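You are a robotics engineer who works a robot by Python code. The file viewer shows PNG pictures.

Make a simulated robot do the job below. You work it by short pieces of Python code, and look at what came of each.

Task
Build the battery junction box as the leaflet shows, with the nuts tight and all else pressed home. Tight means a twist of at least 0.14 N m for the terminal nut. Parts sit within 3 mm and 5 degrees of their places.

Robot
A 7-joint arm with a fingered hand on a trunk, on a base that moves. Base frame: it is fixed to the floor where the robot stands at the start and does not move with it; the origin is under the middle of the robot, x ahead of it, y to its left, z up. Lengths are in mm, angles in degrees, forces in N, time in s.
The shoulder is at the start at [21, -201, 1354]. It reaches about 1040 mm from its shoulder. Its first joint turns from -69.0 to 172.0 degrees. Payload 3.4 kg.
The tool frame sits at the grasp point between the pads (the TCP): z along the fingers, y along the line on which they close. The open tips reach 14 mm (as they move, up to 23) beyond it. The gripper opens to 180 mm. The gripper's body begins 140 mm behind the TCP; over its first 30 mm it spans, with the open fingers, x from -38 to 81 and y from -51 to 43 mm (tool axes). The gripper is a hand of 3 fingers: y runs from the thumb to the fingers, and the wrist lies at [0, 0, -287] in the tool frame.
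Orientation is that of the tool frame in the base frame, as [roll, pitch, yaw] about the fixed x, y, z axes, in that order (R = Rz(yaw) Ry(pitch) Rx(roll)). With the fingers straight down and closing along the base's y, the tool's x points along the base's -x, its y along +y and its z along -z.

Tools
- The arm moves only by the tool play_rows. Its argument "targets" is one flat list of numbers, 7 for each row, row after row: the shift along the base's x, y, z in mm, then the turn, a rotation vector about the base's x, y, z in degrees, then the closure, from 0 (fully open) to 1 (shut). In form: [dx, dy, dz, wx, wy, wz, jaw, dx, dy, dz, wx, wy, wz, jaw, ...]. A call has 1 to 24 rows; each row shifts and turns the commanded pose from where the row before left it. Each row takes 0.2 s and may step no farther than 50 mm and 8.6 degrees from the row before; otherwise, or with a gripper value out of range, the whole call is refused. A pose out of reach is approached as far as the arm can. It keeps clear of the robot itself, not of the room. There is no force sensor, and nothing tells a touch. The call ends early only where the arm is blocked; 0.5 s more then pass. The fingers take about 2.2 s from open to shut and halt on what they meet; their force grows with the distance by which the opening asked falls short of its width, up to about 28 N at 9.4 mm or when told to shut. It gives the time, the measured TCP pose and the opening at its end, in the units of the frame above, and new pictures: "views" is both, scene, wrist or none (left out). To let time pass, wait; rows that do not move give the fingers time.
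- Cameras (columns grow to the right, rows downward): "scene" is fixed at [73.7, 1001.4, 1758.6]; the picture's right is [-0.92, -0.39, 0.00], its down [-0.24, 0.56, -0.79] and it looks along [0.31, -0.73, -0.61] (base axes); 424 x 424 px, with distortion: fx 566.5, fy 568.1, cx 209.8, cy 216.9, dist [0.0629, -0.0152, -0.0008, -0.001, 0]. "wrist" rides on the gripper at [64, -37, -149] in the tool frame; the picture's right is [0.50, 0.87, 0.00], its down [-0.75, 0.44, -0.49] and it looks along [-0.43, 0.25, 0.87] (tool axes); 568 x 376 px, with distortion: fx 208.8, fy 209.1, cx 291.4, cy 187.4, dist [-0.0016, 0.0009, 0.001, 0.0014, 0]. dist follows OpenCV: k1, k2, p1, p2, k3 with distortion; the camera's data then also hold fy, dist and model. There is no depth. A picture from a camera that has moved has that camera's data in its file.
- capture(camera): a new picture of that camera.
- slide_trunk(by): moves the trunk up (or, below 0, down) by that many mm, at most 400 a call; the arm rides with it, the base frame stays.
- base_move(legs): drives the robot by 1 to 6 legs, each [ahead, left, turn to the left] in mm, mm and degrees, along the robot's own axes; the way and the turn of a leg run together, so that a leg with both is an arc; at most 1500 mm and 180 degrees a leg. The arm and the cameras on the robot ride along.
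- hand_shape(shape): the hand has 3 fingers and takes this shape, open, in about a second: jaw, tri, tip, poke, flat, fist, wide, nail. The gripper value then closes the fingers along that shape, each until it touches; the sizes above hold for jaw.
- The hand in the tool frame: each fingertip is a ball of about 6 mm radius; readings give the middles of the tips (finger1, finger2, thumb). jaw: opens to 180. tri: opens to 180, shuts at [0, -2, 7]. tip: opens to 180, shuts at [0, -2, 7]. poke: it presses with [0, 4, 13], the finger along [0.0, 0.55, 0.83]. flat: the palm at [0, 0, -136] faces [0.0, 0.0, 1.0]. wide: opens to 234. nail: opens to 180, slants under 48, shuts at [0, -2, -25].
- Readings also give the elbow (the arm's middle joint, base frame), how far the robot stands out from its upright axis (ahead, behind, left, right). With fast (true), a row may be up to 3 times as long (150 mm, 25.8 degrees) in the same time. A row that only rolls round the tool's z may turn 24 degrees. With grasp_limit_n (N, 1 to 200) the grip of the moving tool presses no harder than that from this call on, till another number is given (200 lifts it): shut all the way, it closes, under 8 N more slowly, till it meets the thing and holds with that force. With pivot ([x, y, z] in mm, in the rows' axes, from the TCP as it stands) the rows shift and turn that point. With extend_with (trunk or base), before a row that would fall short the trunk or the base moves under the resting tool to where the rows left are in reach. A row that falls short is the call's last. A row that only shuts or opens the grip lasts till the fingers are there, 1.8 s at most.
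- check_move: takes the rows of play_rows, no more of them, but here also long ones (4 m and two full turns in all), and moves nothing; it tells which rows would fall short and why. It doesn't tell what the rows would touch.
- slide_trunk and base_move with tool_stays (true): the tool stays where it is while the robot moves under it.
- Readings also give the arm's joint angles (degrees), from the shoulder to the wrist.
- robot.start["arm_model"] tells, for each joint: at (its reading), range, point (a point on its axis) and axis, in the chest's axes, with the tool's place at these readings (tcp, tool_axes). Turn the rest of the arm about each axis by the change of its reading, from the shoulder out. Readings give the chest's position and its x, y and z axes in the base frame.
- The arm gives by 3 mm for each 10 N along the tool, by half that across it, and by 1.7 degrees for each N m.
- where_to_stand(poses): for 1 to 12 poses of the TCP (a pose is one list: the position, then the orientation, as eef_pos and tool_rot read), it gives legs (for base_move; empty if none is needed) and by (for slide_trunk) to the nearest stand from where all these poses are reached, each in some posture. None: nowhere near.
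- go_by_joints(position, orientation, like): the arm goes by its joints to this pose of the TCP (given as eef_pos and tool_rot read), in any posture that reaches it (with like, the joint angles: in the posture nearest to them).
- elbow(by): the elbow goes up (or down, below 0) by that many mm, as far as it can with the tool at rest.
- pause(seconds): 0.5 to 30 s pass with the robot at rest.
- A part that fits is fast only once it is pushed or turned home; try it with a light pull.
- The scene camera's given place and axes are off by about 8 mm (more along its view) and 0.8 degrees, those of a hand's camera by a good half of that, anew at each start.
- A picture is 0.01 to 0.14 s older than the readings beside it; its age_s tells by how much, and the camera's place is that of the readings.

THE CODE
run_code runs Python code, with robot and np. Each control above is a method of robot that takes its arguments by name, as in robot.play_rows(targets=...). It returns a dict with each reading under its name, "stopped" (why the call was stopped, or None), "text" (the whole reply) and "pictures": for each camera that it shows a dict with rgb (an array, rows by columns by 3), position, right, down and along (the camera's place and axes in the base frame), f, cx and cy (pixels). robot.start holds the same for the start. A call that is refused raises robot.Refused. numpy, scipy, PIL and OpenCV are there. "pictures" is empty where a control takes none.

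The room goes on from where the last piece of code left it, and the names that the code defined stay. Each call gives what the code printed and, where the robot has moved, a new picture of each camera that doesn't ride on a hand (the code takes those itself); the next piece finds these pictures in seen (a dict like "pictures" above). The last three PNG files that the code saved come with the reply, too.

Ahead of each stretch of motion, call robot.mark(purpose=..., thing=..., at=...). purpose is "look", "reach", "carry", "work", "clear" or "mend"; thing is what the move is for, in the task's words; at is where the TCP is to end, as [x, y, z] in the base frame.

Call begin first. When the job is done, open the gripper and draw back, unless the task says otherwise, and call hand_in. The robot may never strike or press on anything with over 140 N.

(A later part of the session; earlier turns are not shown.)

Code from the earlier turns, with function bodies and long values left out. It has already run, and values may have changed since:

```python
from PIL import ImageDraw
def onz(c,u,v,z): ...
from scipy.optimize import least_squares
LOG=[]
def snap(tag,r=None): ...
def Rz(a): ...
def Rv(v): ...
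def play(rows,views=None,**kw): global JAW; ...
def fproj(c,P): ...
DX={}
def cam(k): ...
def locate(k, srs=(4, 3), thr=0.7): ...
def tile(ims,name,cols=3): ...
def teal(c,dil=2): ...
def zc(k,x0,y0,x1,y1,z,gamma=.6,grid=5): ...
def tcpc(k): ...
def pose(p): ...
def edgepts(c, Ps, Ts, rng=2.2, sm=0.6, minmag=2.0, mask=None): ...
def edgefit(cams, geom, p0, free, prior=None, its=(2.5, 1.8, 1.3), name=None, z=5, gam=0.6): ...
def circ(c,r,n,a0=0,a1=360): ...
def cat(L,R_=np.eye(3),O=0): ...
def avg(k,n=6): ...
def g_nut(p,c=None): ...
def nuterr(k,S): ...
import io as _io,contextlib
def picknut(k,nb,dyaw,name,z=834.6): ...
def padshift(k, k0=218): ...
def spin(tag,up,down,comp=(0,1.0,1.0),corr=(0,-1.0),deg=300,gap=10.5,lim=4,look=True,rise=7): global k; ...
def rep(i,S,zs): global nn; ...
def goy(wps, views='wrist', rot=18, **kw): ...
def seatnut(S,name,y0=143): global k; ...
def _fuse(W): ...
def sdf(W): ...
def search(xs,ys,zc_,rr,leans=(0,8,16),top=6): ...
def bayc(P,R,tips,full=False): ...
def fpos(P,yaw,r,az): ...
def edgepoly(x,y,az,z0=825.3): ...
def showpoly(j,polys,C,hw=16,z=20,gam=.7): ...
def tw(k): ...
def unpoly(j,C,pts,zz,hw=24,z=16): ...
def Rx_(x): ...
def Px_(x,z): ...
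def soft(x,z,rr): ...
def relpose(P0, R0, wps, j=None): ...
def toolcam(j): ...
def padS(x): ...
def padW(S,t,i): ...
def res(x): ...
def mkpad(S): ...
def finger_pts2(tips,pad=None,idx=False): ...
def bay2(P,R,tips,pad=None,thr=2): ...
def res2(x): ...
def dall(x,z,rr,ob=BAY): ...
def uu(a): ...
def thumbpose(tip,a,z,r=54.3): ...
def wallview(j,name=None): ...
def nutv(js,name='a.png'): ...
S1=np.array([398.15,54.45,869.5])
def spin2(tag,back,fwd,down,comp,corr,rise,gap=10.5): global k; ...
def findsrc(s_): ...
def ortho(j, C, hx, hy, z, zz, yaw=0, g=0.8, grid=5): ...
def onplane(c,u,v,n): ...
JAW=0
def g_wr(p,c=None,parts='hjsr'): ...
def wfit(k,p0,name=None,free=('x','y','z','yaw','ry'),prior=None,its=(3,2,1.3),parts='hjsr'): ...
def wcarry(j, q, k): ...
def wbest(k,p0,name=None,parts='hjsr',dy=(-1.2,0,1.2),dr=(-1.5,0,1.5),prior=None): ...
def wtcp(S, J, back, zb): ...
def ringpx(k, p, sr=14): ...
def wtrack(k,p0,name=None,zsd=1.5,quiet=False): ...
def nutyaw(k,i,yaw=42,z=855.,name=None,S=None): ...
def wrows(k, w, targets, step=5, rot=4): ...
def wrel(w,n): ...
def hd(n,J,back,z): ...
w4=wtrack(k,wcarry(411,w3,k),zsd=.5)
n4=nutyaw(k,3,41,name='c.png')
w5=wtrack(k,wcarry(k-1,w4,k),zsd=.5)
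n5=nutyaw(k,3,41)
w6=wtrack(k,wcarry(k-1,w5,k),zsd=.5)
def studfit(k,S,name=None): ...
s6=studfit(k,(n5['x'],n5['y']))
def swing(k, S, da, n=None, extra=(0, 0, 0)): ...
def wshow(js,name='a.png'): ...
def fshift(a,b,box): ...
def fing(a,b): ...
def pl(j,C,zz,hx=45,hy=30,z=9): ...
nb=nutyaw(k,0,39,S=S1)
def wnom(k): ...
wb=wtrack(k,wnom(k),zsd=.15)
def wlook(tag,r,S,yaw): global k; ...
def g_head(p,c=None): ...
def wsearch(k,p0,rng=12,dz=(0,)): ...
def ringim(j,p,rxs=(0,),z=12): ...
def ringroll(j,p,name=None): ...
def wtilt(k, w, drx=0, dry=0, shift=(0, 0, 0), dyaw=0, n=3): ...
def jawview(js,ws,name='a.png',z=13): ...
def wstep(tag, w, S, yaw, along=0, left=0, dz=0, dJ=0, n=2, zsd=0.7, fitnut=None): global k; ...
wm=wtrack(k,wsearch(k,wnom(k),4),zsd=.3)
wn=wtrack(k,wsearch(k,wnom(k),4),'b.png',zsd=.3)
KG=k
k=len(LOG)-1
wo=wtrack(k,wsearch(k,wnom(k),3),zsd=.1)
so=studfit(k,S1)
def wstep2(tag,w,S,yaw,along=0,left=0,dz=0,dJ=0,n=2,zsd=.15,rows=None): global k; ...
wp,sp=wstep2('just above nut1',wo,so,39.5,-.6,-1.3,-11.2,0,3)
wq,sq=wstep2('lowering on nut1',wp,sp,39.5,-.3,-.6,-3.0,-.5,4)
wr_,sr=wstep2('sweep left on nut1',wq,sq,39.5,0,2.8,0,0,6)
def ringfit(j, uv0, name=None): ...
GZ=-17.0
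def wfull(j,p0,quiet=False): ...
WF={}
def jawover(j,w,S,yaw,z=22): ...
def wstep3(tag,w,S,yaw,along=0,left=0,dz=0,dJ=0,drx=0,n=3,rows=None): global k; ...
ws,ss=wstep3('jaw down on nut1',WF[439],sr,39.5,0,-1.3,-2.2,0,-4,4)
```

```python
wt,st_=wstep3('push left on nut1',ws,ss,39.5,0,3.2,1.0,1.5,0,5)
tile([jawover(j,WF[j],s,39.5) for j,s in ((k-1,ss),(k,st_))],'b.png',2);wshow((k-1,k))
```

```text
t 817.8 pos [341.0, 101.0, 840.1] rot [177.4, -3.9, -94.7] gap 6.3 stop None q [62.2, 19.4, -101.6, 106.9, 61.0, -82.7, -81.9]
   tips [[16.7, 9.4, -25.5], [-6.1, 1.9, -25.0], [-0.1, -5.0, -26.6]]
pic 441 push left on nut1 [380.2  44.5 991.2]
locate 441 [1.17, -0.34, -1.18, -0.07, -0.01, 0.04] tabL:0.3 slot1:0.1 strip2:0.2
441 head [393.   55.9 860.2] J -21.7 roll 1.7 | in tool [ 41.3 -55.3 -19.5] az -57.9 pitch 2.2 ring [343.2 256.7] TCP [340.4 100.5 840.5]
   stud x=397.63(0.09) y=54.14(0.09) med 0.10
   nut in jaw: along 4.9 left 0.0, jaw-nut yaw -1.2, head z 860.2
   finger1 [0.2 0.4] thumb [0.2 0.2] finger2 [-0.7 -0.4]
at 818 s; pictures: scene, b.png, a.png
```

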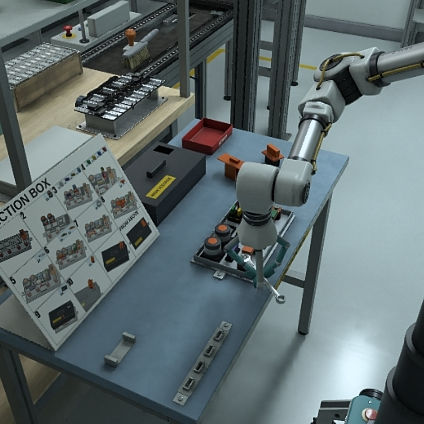

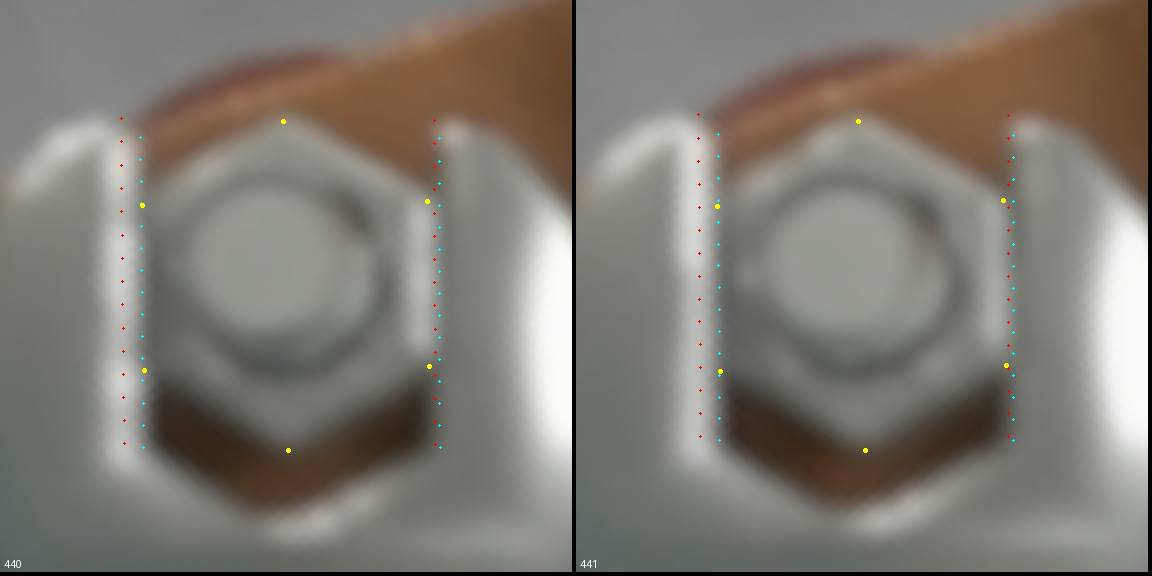

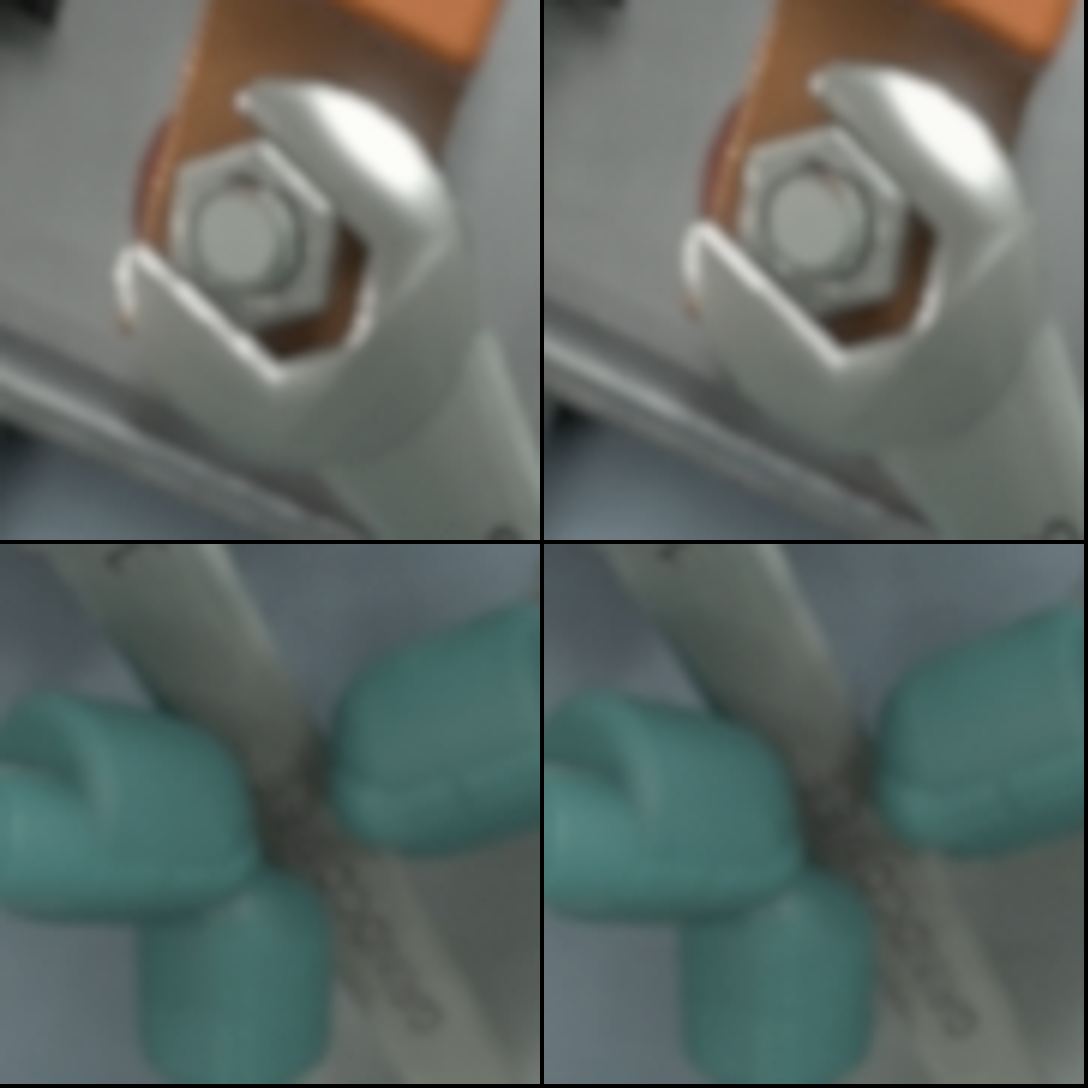

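```python
wu,su=wstep3('settle on nut1',wt,st_,39.5,0,-4.6,-1.0,0,0,6)
tile([jawover(j,WF[j],s,39.5) for j,s in ((k-1,st_),(k,su))],'b.png',2);wshow((k-1,k))
```

```text
t 819.2 pos [338.5, 98.0, 839.7] rot [177.6, -3.8, -94.6] gap 6.2 stop None q [62.2, 19.9, -101.7, 107.6, 60.8, -82.7, -81.8]
   tips [[15.7, 8.5, -25.2], [-5.6, 2.4, -25.6], [-0.1, -5.0, -26.6]]
pic 442 settle on nut1 [378.2  40.  992.9]
locate 442 [1.05, 0.16, 0.34, -0.01, 0.05, 0.03] tabL:0.1 slot1:0.1 strip2:0.3
442 head [392.5  55.6 860.4] J -18.8 roll 3.6 | in tool [ 38.1 -56.5 -19.3] az -60.7 pitch 2.0 ring [347.7 255.2] TCP [338.4  96.9 841. ]
   stud x=397.56(0.12) y=53.87(0.11) med 0.18
   nut in jaw: along 5.3 left 0.0, jaw-nut yaw 1.7, head z 860.4
   finger1 [-0.1  0.2] thumb [0.3 0.3] finger2 [-0.3 -0.4]
at 819 s; pictures: scene, b.png, a.png
```

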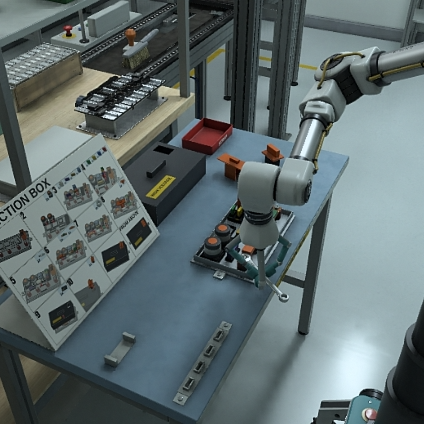

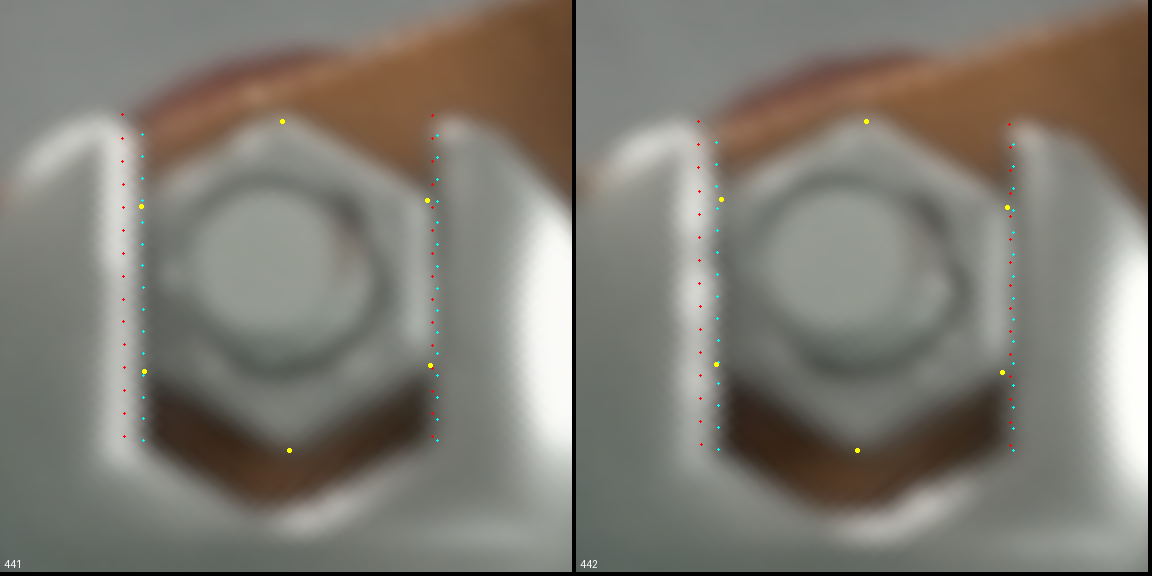

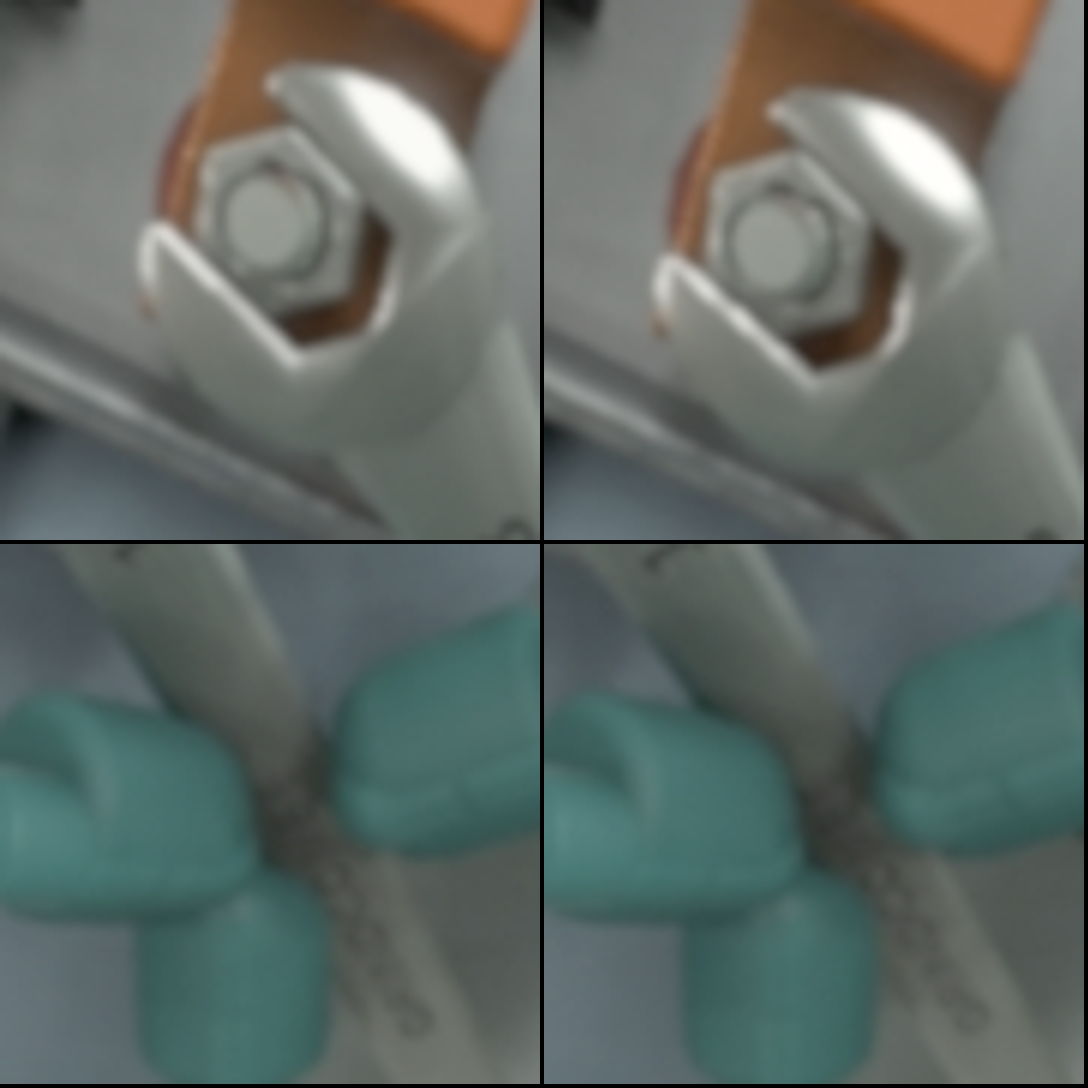

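```python
rows=wtilt(k,wu,-3.8,0,(0,0,0),-1.2,3)+[[0,0,-.6,0,0,0,JAW]]*2
wv,sv=wstep3('levelled on nut1',wu,su,39.5,rows=rows)
tile([jawover(j,WF[j],s,39.5) for j,s in ((k-1,su),(k,sv))],'b.png',2);wshow((k-1,k))
for j,y in ((414,40.6),(415,40),(416,33),(417,26),(418,15),(419,5),(420,5)):
    c=cam(j);S=studfit(j,(386.5,-169.6));idx=np.r_[0:5,10:20,25:30]
    # only the four faces that the jaw does not hide
    J={414:101,415:96,416:89.6,417:82,418:71,419:60,420:64}[j];y0=J+(y-J+30)%60-30
    q=edgefit([c],lambda p,i:(g_nut(p,c)[0][idx],g_nut(p,c)[1][idx]),dict(x=S['x'],y=S['y'],z=855,yaw=y0,af=13.4,h=6.8,d=8.3),['x','y','yaw','af'],its=(2,1.3))
```

```text
t 820.5 pos [338.8, 96.6, 838.0] rot [175.8, -7.0, -95.5] gap 6.2 stop None q [62.5, 17.5, -101.6, 104.5, 63.9, -85.3, -81.8]
   tips [[15.7, 8.5, -25.2], [-5.6, 2.4, -25.6], [-0.1, -5.0, -26.6]]
pic 443 levelled on nut1 [381.9  47.5 991.3]
locate 443 [0.73, -0.21, -0.81, -0.04, 0.0, 0.04] tabL:0.2 strip2:0.3
443 head [393.3  55.7 857.4] J -19.2 roll 3.5 | in tool [ 37.5 -57.4 -18.3] az -61.4 pitch 1.2 ring [349.2 255.6] TCP [338.4  96.7 838.9]
   stud x=397.55(0.10) y=54.00(0.09) med 0.05
   nut in jaw: along 4.6 left -0.2, jaw-nut yaw 1.3, head z 857.4
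   finger1 [-0.2 -0. ] thumb [0.3 0.2] finger2 [-0.3 -0.4]
   stud x=386.30(0.16) y=-170.18(0.12) med 0.03
x=386.18(0.10) y=-170.08(0.05) yaw=101.03(1.61) af=13.54(0.09) med 0.07
   stud x=386.17(0.21) y=-169.84(0.12) med 0.00
x=386.02(0.12) y=-169.69(0.06) yaw=99.36(1.72) af=13.45(0.10) med 0.07
   stud x=386.46(0.17) y=-169.61(0.11) med 0.01
x=386.31(0.13) y=-169.41(0.07) yaw=93.18(1.79) af=13.58(0.11) med 0.10
   stud x=386.57(0.15) y=-169.45(0.12) med 0.06
x=386.45(0.09) y=-169.25(0.06) yaw=86.09(1.61) af=13.52(0.09) med 0.06
   stud x=386.48(0.10) y=-169.66(0.10) med 0.09
x=386.48(0.10) y=-169.55(0.07) yaw=74.78(1.75) af=13.46(0.11) med 0.06
   stud x=387.09(0.11) y=-169.14(0.13) med 0.11
x=387.18(0.11) y=-169.17(0.11) yaw=64.14(1.80) af=13.49(0.13) med 0.04
   stud x=387.11(0.09) y=-169.20(0.11) med 0.05
x=387.14(0.11) y=-169.13(0.10) yaw=64.61(1.91) af=13.53(0.12) med 0.10
at 821 s; pictures: scene, b.png, a.png
```

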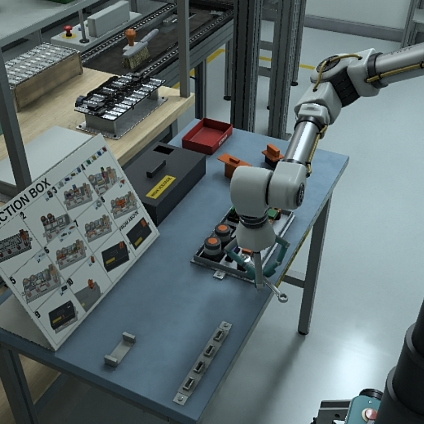

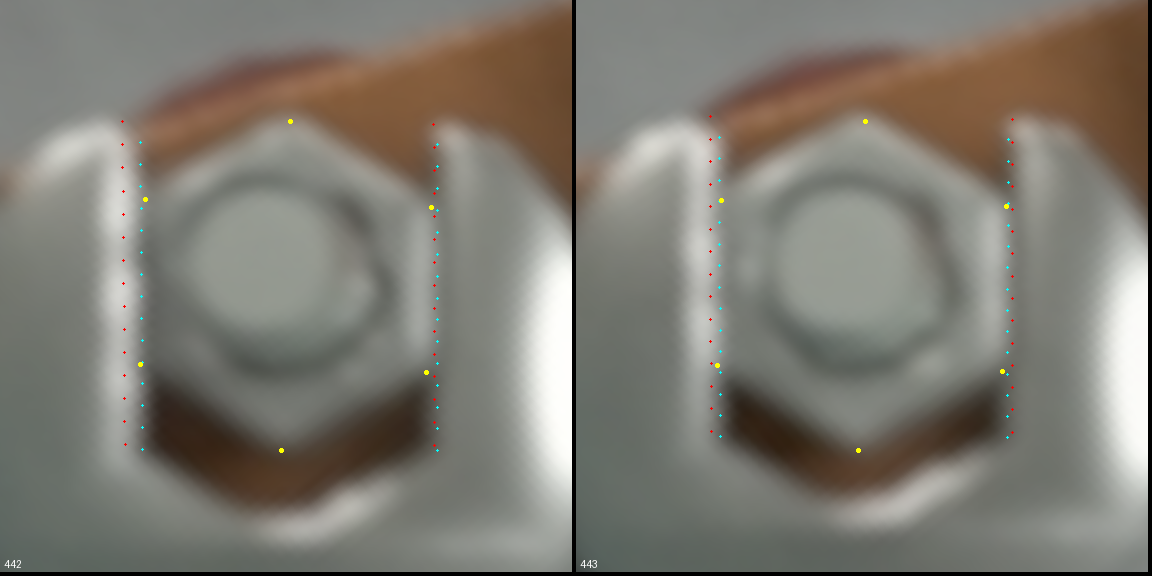

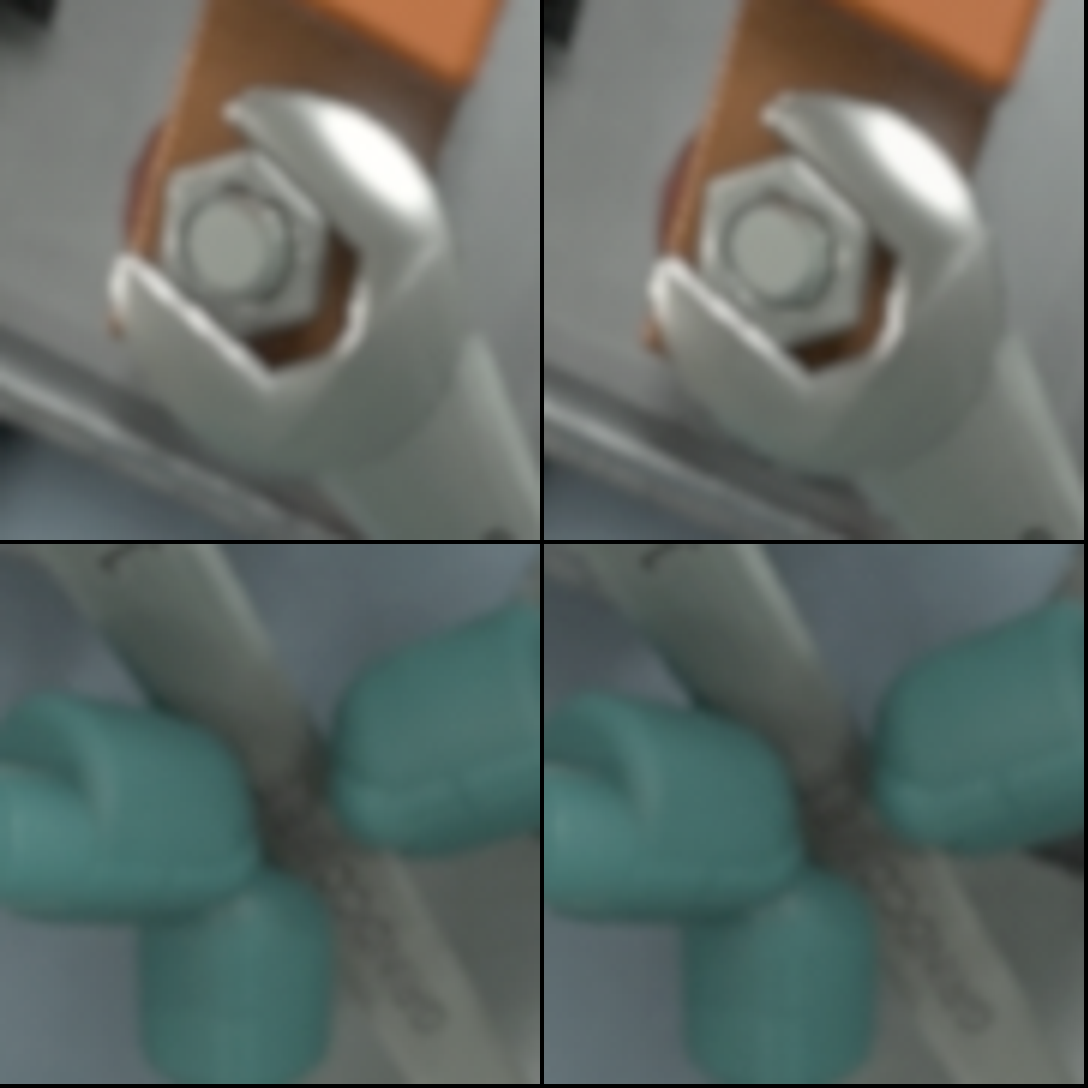

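```python
def nutin(j,S,J,d=3):
    c=cam(j);idx=np.r_[0:5,10:20,25:30];print('   nut',end=' ')
    return edgefit([c],lambda p,i:(g_nut(p,c)[0][idx],g_nut(p,c)[1][idx]),dict(x=S['x'],y=S['y'],z=855,yaw=J+d,af=13.3,h=6.8,d=8.3),['x','y','yaw','af'],its=(2,1.3))
nutin(k,sv,wv['yaw']+15,-1);K1=k
wx,sx=wstep3('nut1 swing 30',wv,sv,39.5,rows=swing(k,sv,-30,10));nutin(k,sx,wx['yaw']+15);wshow((k-1,k));fing(K1,k)
```

```text
nut x=397.91(0.07) y=54.06(0.09) yaw=-20.68(1.63) af=13.32(0.09) med 0.06
t 823.0 pos [368.5, 121.0, 836.4] rot [175.7, -7.2, -125.5] gap 6.2 stop None q [59.6, 14.9, -94.5, 96.0, 66.3, -85.8, -60.1]
   tips [[15.7, 8.5, -25.2], [-4.6, 2.6, -25.3], [-0.1, -5.0, -26.6]]
pic 444 nut1 swing 30 [380.4  56.7 989.9]
locate 444 [-0.36, -2.9, 7.19, 0.01, -0.03, 0.31] pc4:1.2 cornerLN:3.5
444 head [393.7  58.9 849. ] J -48.8 roll -1.9 | in tool [ 37.6 -57.  -19.8] az -62.0 pitch 2.4 ring [349.5 254.1] TCP [366.9 121.7 828.9]
   stud x=397.02(0.18) y=53.86(0.17) med 0.15
   nut in jaw: along 6.0 left -0.8, jaw-nut yaw -28.3, head z 849.0
   finger1 [-0.1 -0.8] thumb [0.4 0.3] finger2 [-0.  -0.5]
   nut x=396.68(0.19) y=52.37(0.19) yaw=-51.95(4.09) af=15.17(0.32) med 0.00
   finger1 [ 0.1 -0.4] thumb [0.1 0.1] finger2 [ 0.3 -0.1]
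at 823 s; pictures: scene, a.png
```

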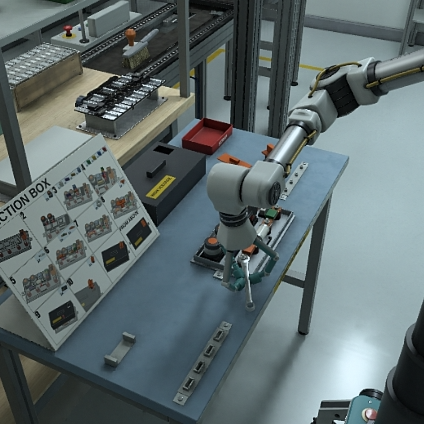

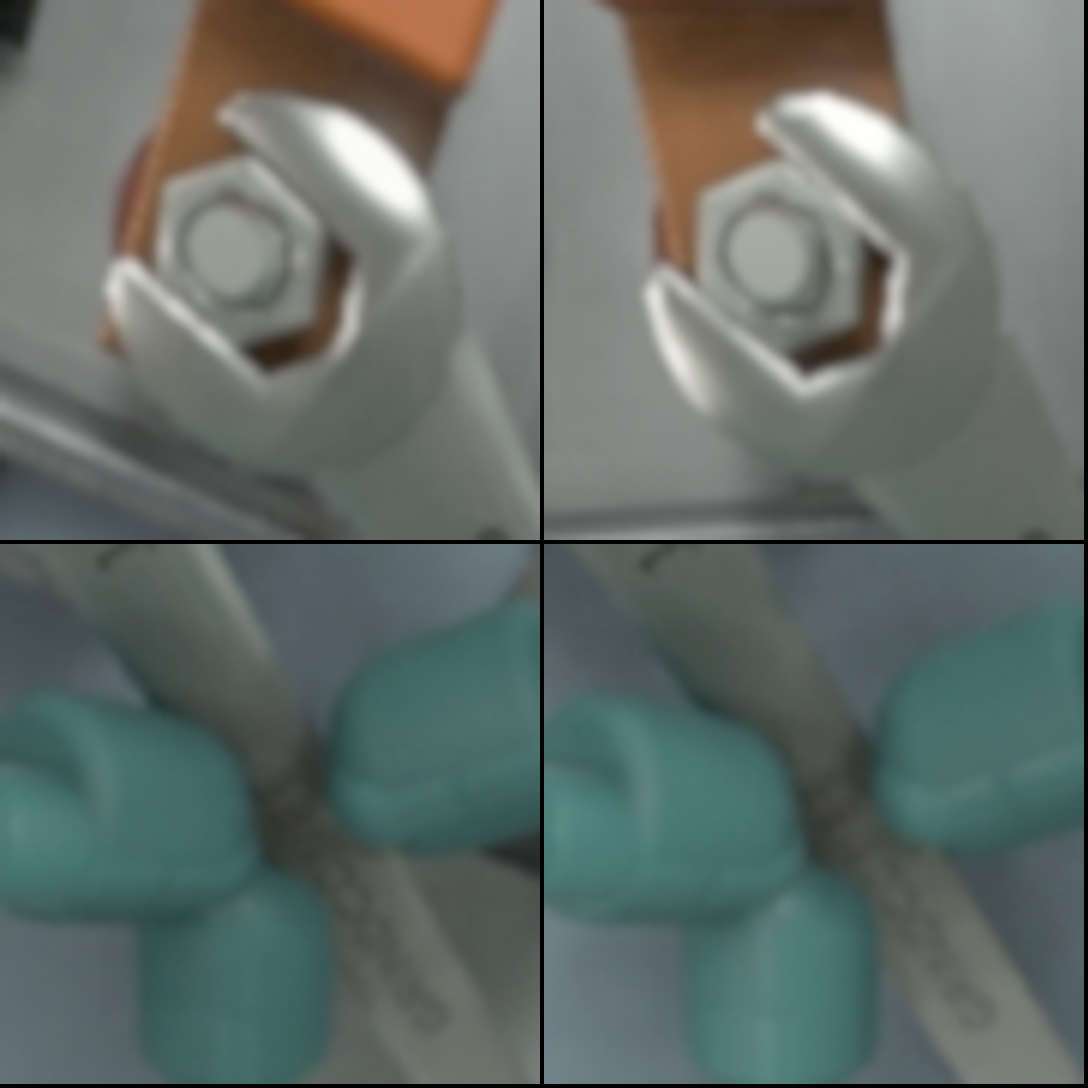

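```python
def locate2(k):
    with contextlib.redirect_stdout(_io.StringIO()): locate(k)
    if k in DX and np.abs(DX[k][:3]).max()>2.6: DX[k]=np.zeros(6);print('   (locate dropped)')
def wstep3(tag,w,S,yaw,along=0,left=0,dz=0,dJ=0,drx=0,n=3,rows=None,**kw):
    global k
    J=w['yaw']+15;k0=k;r=play(rows or wtilt(k,w,drx,0,np.r_[uu(J)*along+uu(J+90)*left,dz],dJ,n),'wrist',**kw);snap(tag,r);k=len(LOG)-1;avg(k,4);locate2(k)
    w2=wfull(k,wsearch(k,wcarry(k0,w,k),3.6));WF[k]=w2;s=studfit(k,(S['x'],S['y']));wrel(w2,dict(s,yaw=yaw));return w2,s
DX[k]=np.zeros(6);wx=wfull(k,wsearch(k,wcarry(k-1,wv,k),3.6));sx=studfit(k,S1);nutin(k,sx,wx['yaw']+15)
wy,sy=wstep3('nut1 swing 44',wx,sx,39.5,rows=swing(k,sx,-14,6));nutin(k,sy,wy['yaw']+15);wshow((k-2,k-1,k));fing(K1,k)
```

```text
444 head [394.5  58.5 856.7] J -48.5 roll -1.6 | in tool [ 37.6 -57.1 -19.8] az -61.9 pitch 2.4 ring [349.5 254.2] TCP [367.5 121.2 836.7]
   stud x=397.42(0.10) y=55.24(0.08) med 0.14
   nut x=397.87(0.08) y=55.15(0.07) yaw=-45.12(1.74) af=13.16(0.09) med 0.07
t 824.6 pos [383.2, 126.5, 837.9] rot [175.7, -7.4, -139.7] gap 6.2 stop None q [58.9, 14.4, -92.3, 92.9, 66.9, -85.0, -49.3]
   tips [[16.6, 8.6, -25.2], [-4.6, 2.6, -25.3], [-0.1, -5.0, -26.6]]
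pic 445 nut1 swing 44 [379.5  59.3 991.5]
   (locate dropped)
445 head [395.4  57.5 858.1] J -60.8 roll -1.1 | in tool [ 35.8 -58.3 -19.9] az -63.9 pitch 2.5 ring [353.1 252.2] TCP [382.4 124.6 838.1]
   stud x=396.51(0.16) y=55.41(0.11) med 0.03
   nut in jaw: along 2.4 left -0.0, jaw-nut yaw 19.7, head z 858.1
   nut x=396.57(0.12) y=55.84(0.12) yaw=-58.33(3.09) af=13.22(0.16) med 0.09
   finger1 [ 0.5 -1.4] thumb [0.2 0.1] finger2 [ 0.8 -0.4]
at 825 s; pictures: scene, a.png
```

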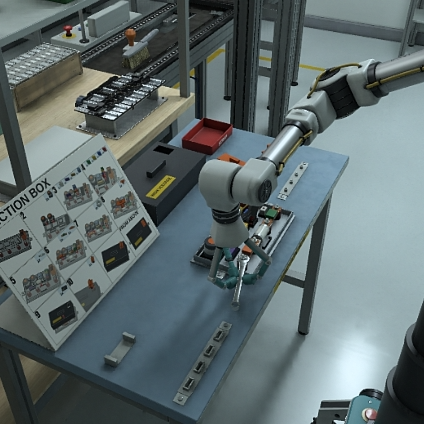

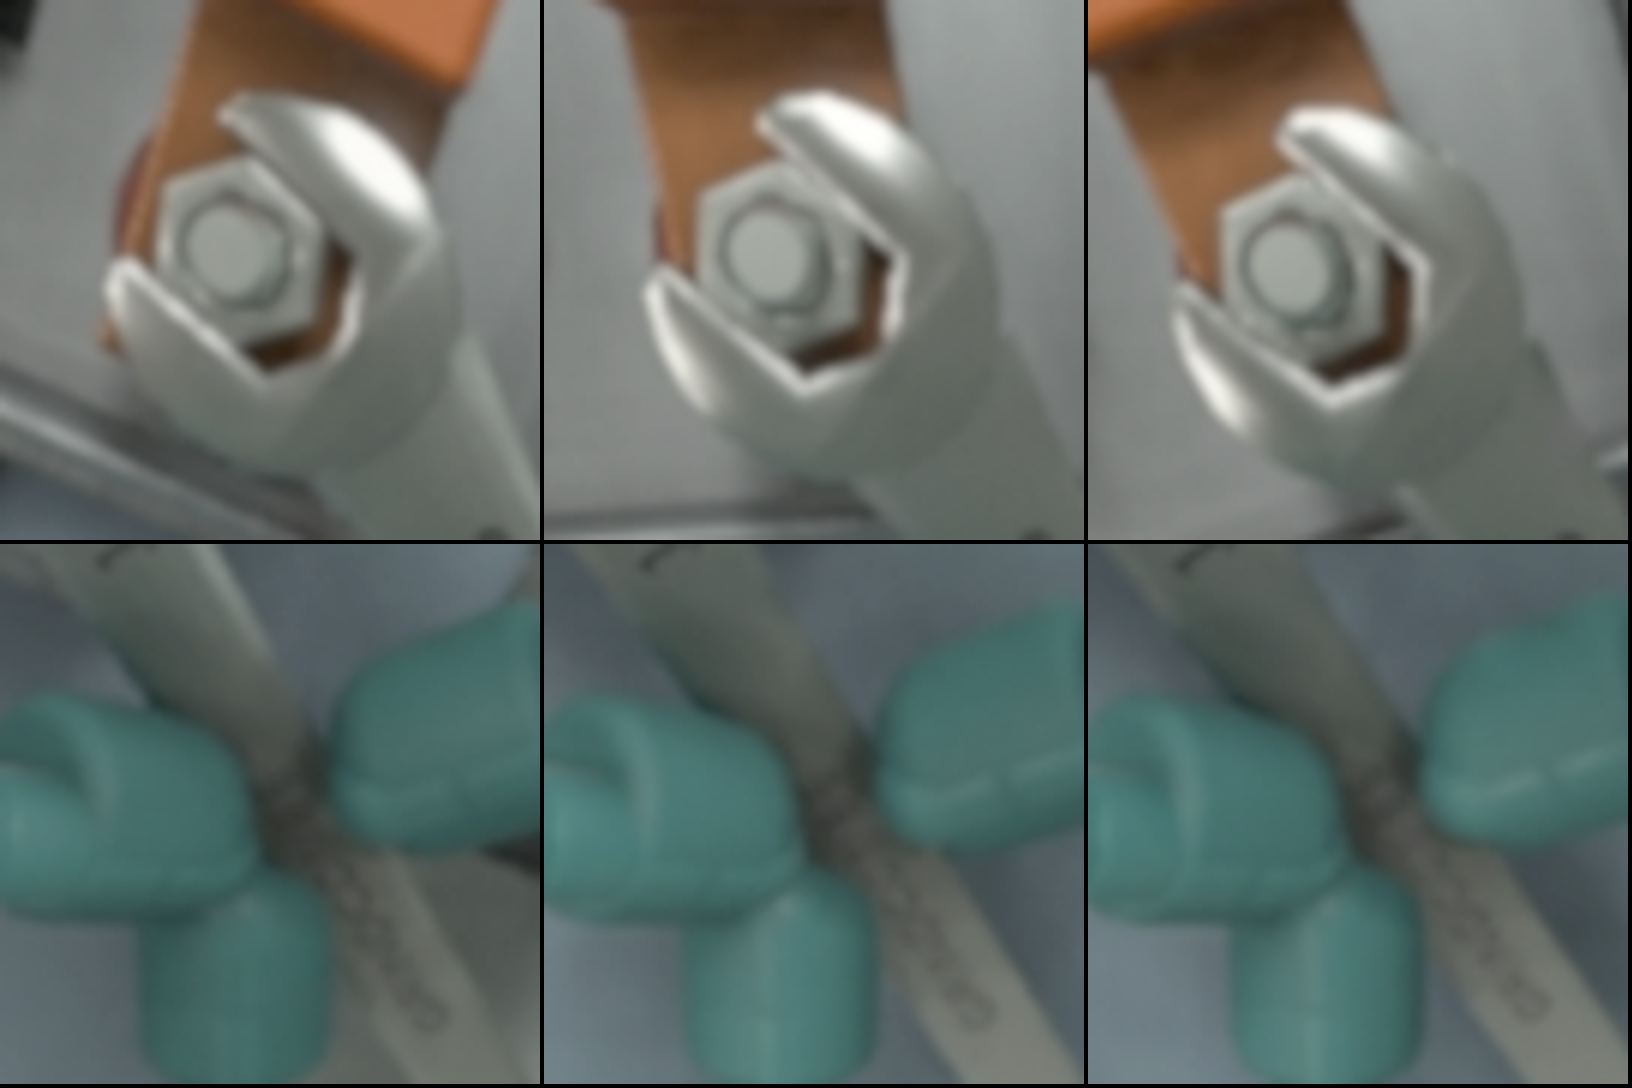

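```python
wz,sz=wstep3('nut1 swing 52',wy,sy,39.5,rows=swing(k,dict(x=397.6,y=55),-8,4));nutin(k,sz,wz['yaw']+15);wshow((k-2,k-1,k));fing(K1,k)
```

```text
t 825.7 pos [393.8, 126.0, 837.9] rot [175.7, -7.0, -147.5] gap 6.2 stop None q [58.2, 14.5, -90.6, 91.6, 66.6, -84.6, -43.5]
   tips [[16.6, 8.6, -25.2], [-4.6, 2.6, -25.3], [-0.1, -5.0, -26.6]]
pic 446 nut1 swing 52 [379.9  61.3 991.3]
   (locate dropped)
446 head [396.1  57.5 858.1] J -68.2 roll -1.1 | in tool [ 36.1 -58.5 -20. ] az -64.3 pitch 2.6 ring [353.6 251.2] TCP [392.5 126.2 838.2]
   stud x=396.35(0.14) y=55.01(0.28) med 0.05
   nut in jaw: along 2.4 left -0.7, jaw-nut yaw 12.3, head z 858.1
   nut x=396.44(0.20) y=54.69(0.26) yaw=-62.24(5.61) af=13.23(0.24) med 0.03
   finger1 [ 0.7 -2. ] thumb [0.1 0.2] finger2 [ 1.  -0.5]
at 826 s; pictures: scene, a.png
```

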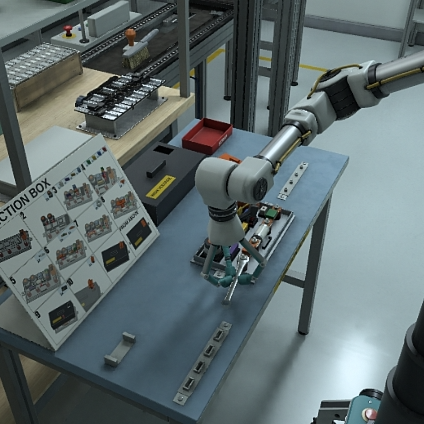

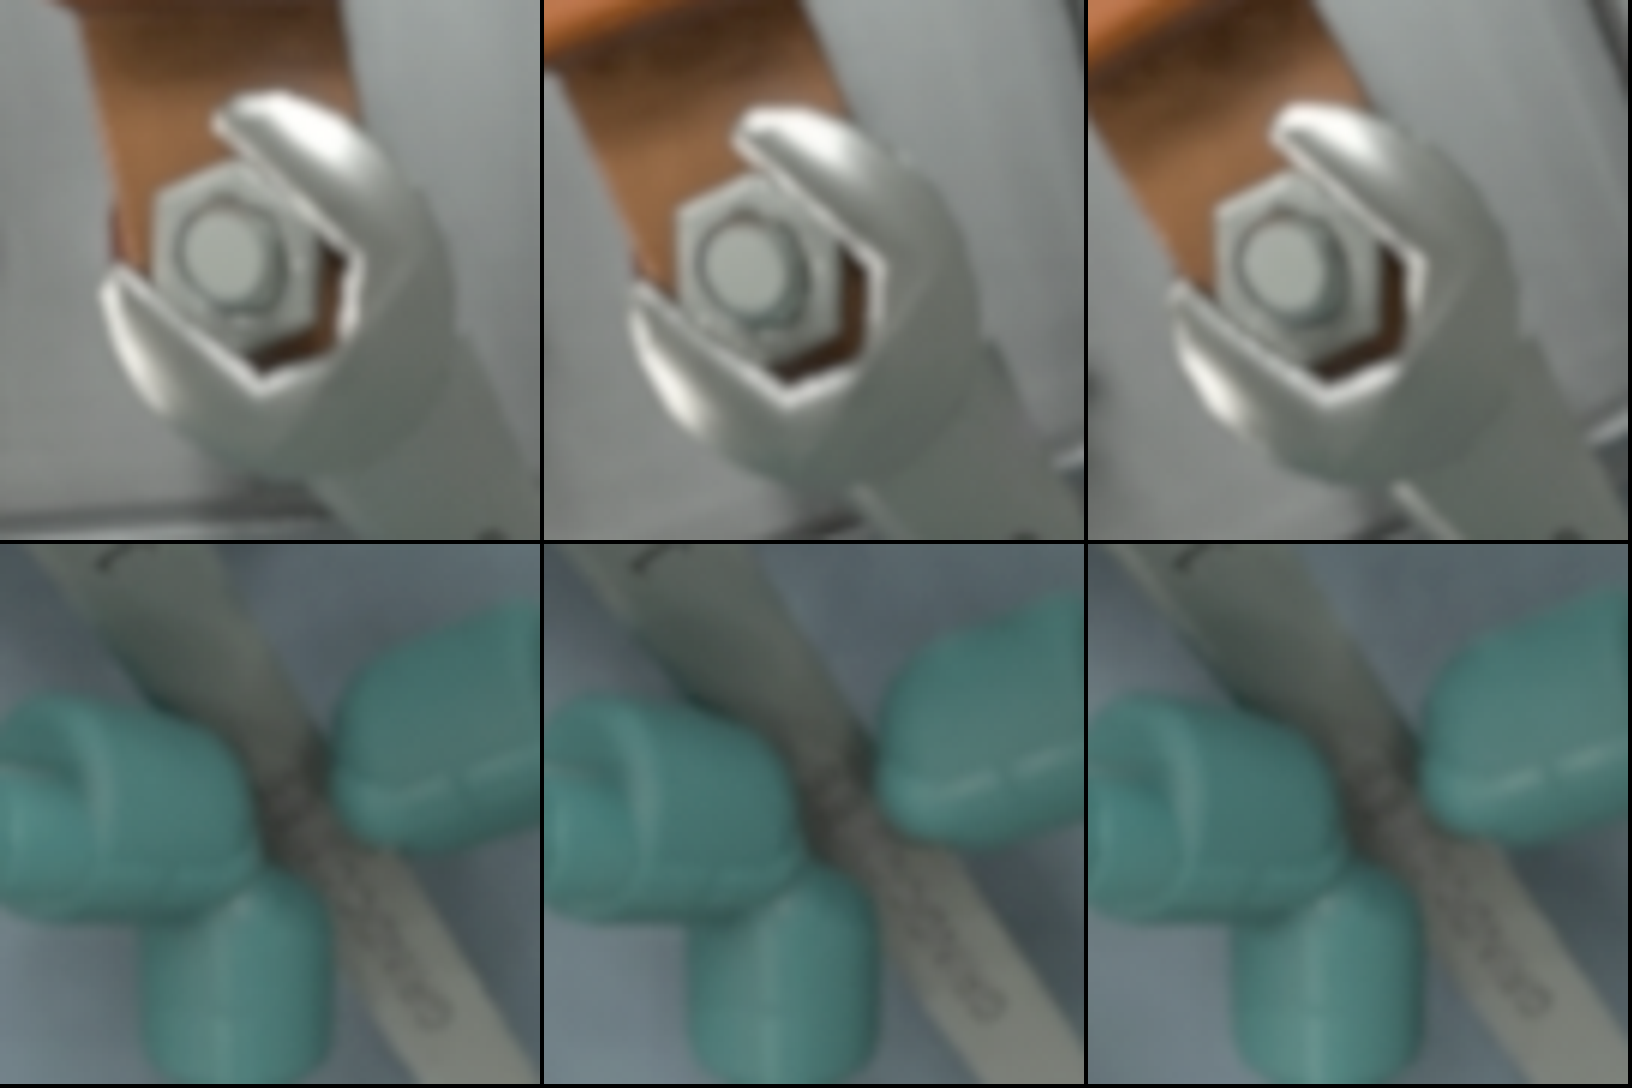

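```python
robot.mark(purpose='clear',thing='terminal nut',at=[378,140,860])
wa2,sa2=wstep3('nut1 eased',wz,sz,39.5,rows=swing(k,dict(x=397.6,y=55),6.8,3));wa2=wfull(k,wsearch(k,wcarry(K1,wv,k),3));q=nutin(k,sa2,wa2['yaw']+15,0);wshow((k-1,k));fing(K1,k)
```

```text
t 826.7 pos [388.2, 126.1, 837.4] rot [176.0, -7.0, -140.9] gap 6.0 stop None q [58.8, 14.4, -91.8, 92.6, 66.5, -85.0, -48.5]
   tips [[15.5, 8.0, -24.5], [-4.6, 2.6, -25.3], [-0.1, -5.0, -26.6]]
pic 447 nut1 eased [381.6  61.  990.2]
447 head [395.7  59.4 855.1] J -64.8 roll -1.5 | in tool [ 38.6 -57.  -19.3] az -61.2 pitch 2.0 ring [348.5 254.8] TCP [387.3 127.6 835.7]
   stud x=396.42(0.16) y=54.52(0.12) med 0.09
   nut in jaw: along 4.7 left -1.4, jaw-nut yaw 15.7, head z 855.1
447 head [395.6  59.4 855.1] J -64.8 roll -1.7 | in tool [ 38.6 -56.9 -19.3] az -61.2 pitch 2.0 ring [348.5 254.8] TCP [387.3 127.6 835.7]
   nut x=396.71(0.18) y=54.20(0.20) yaw=-64.05(3.67) af=12.84(0.17) med 0.00
   finger1 [-0.2 -0.5] thumb [0.1 0.1] finger2 [ 0.1 -0.2]
at 827 s; pictures: scene, a.png
```

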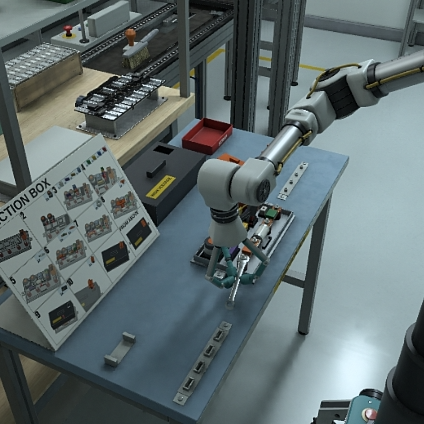

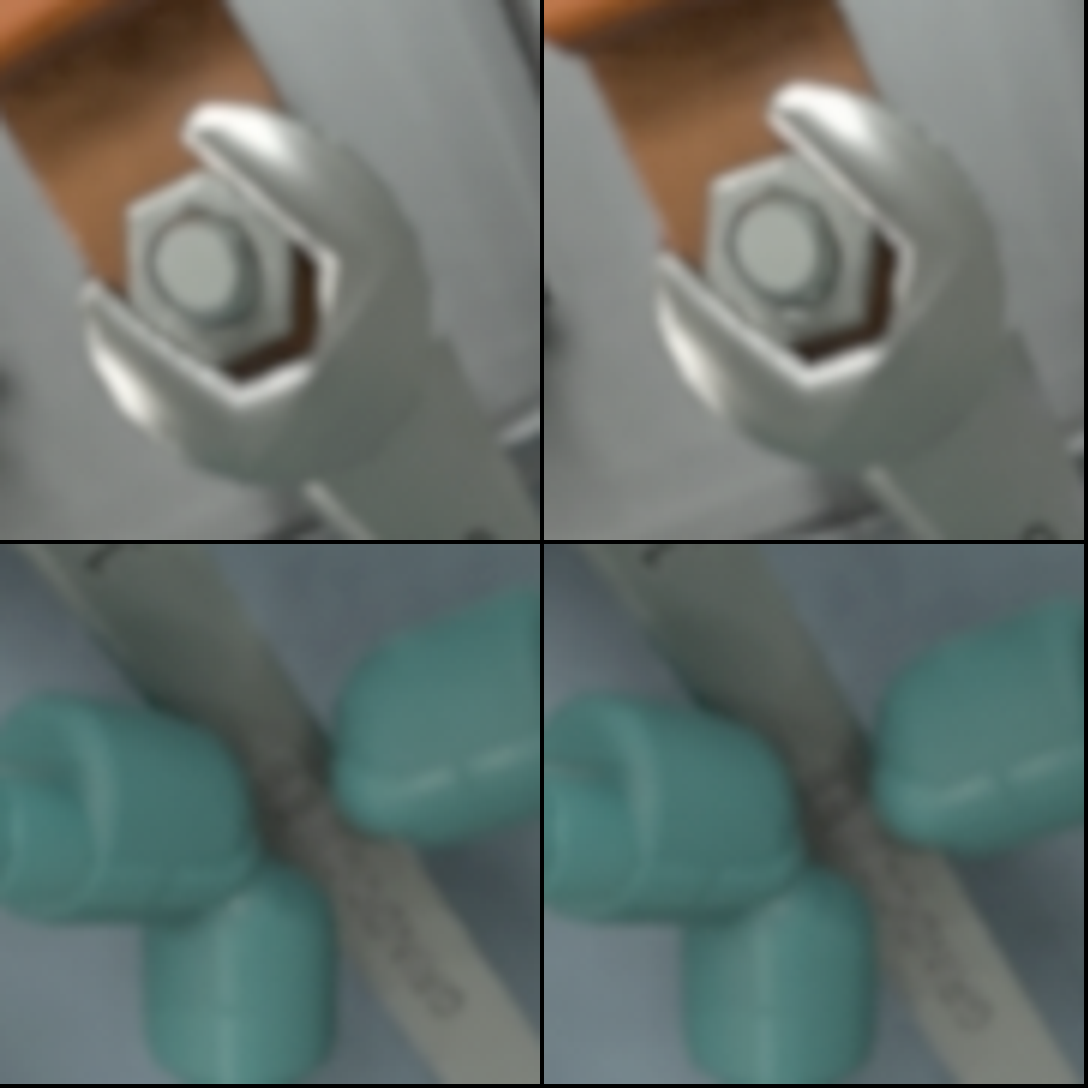

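```python
d=-uu(-64.5)*15
rows=[[d[0]*f,d[1]*f,dz,0,0,0,JAW] for f,dz in ((.15,.3),(.25,.3),(.3,.5),(.3,2),(.1,6),(0,8))]
k0=k;r=play(rows,'wrist');snap('off nut1',r);k=len(LOG)-1;avg(k,4);locate2(k)
wb2=wfull(k,wsearch(k,wcarry(k0,wa2,k),3));n1=nutyaw(k,0,-64,S=S1,name='c.png');print(wb2['rx'],wb2['ry']);fing(KG,k)
tile([ringim(k,wb2,(0,)),ringim(k,wb2,(-6,6))],'b.png',2);zc(k,175,20,375,290,4,.7,0).save('a.png')
```

```text
t 828.4 pos [379.9, 142.1, 854.5] rot [176.0, -7.1, -140.9] gap 6.0 stop None q [59.4, 13.3, -91.2, 94.4, 67.1, -86.8, -46.3]
   tips [[15.5, 8.0, -24.5], [-4.6, 2.6, -25.3], [-0.1, -5.0, -26.6]]
pic 448 off nut1 [ 374.    76.6 1008.4]
448 head [389.2  74.3 871. ] J -64.7 roll 3.1 | in tool [ 37.6 -57.  -17.4] az -61.3 pitch 0.3 ring [349.6 257.1] TCP [380.  141.9 853.3]
448 x=398.92(0.08) y=55.38(0.06) yaw=-63.52(1.68) af=12.88(0.10) med 0.07
3.144016911160037 -0.07379533571634327
   finger1 [-0.4 -0.8] thumb [0.4 0.2] finger2 [-0.3 -0.7]
at 828 s; pictures: scene, c.png, b.png, a.png
```

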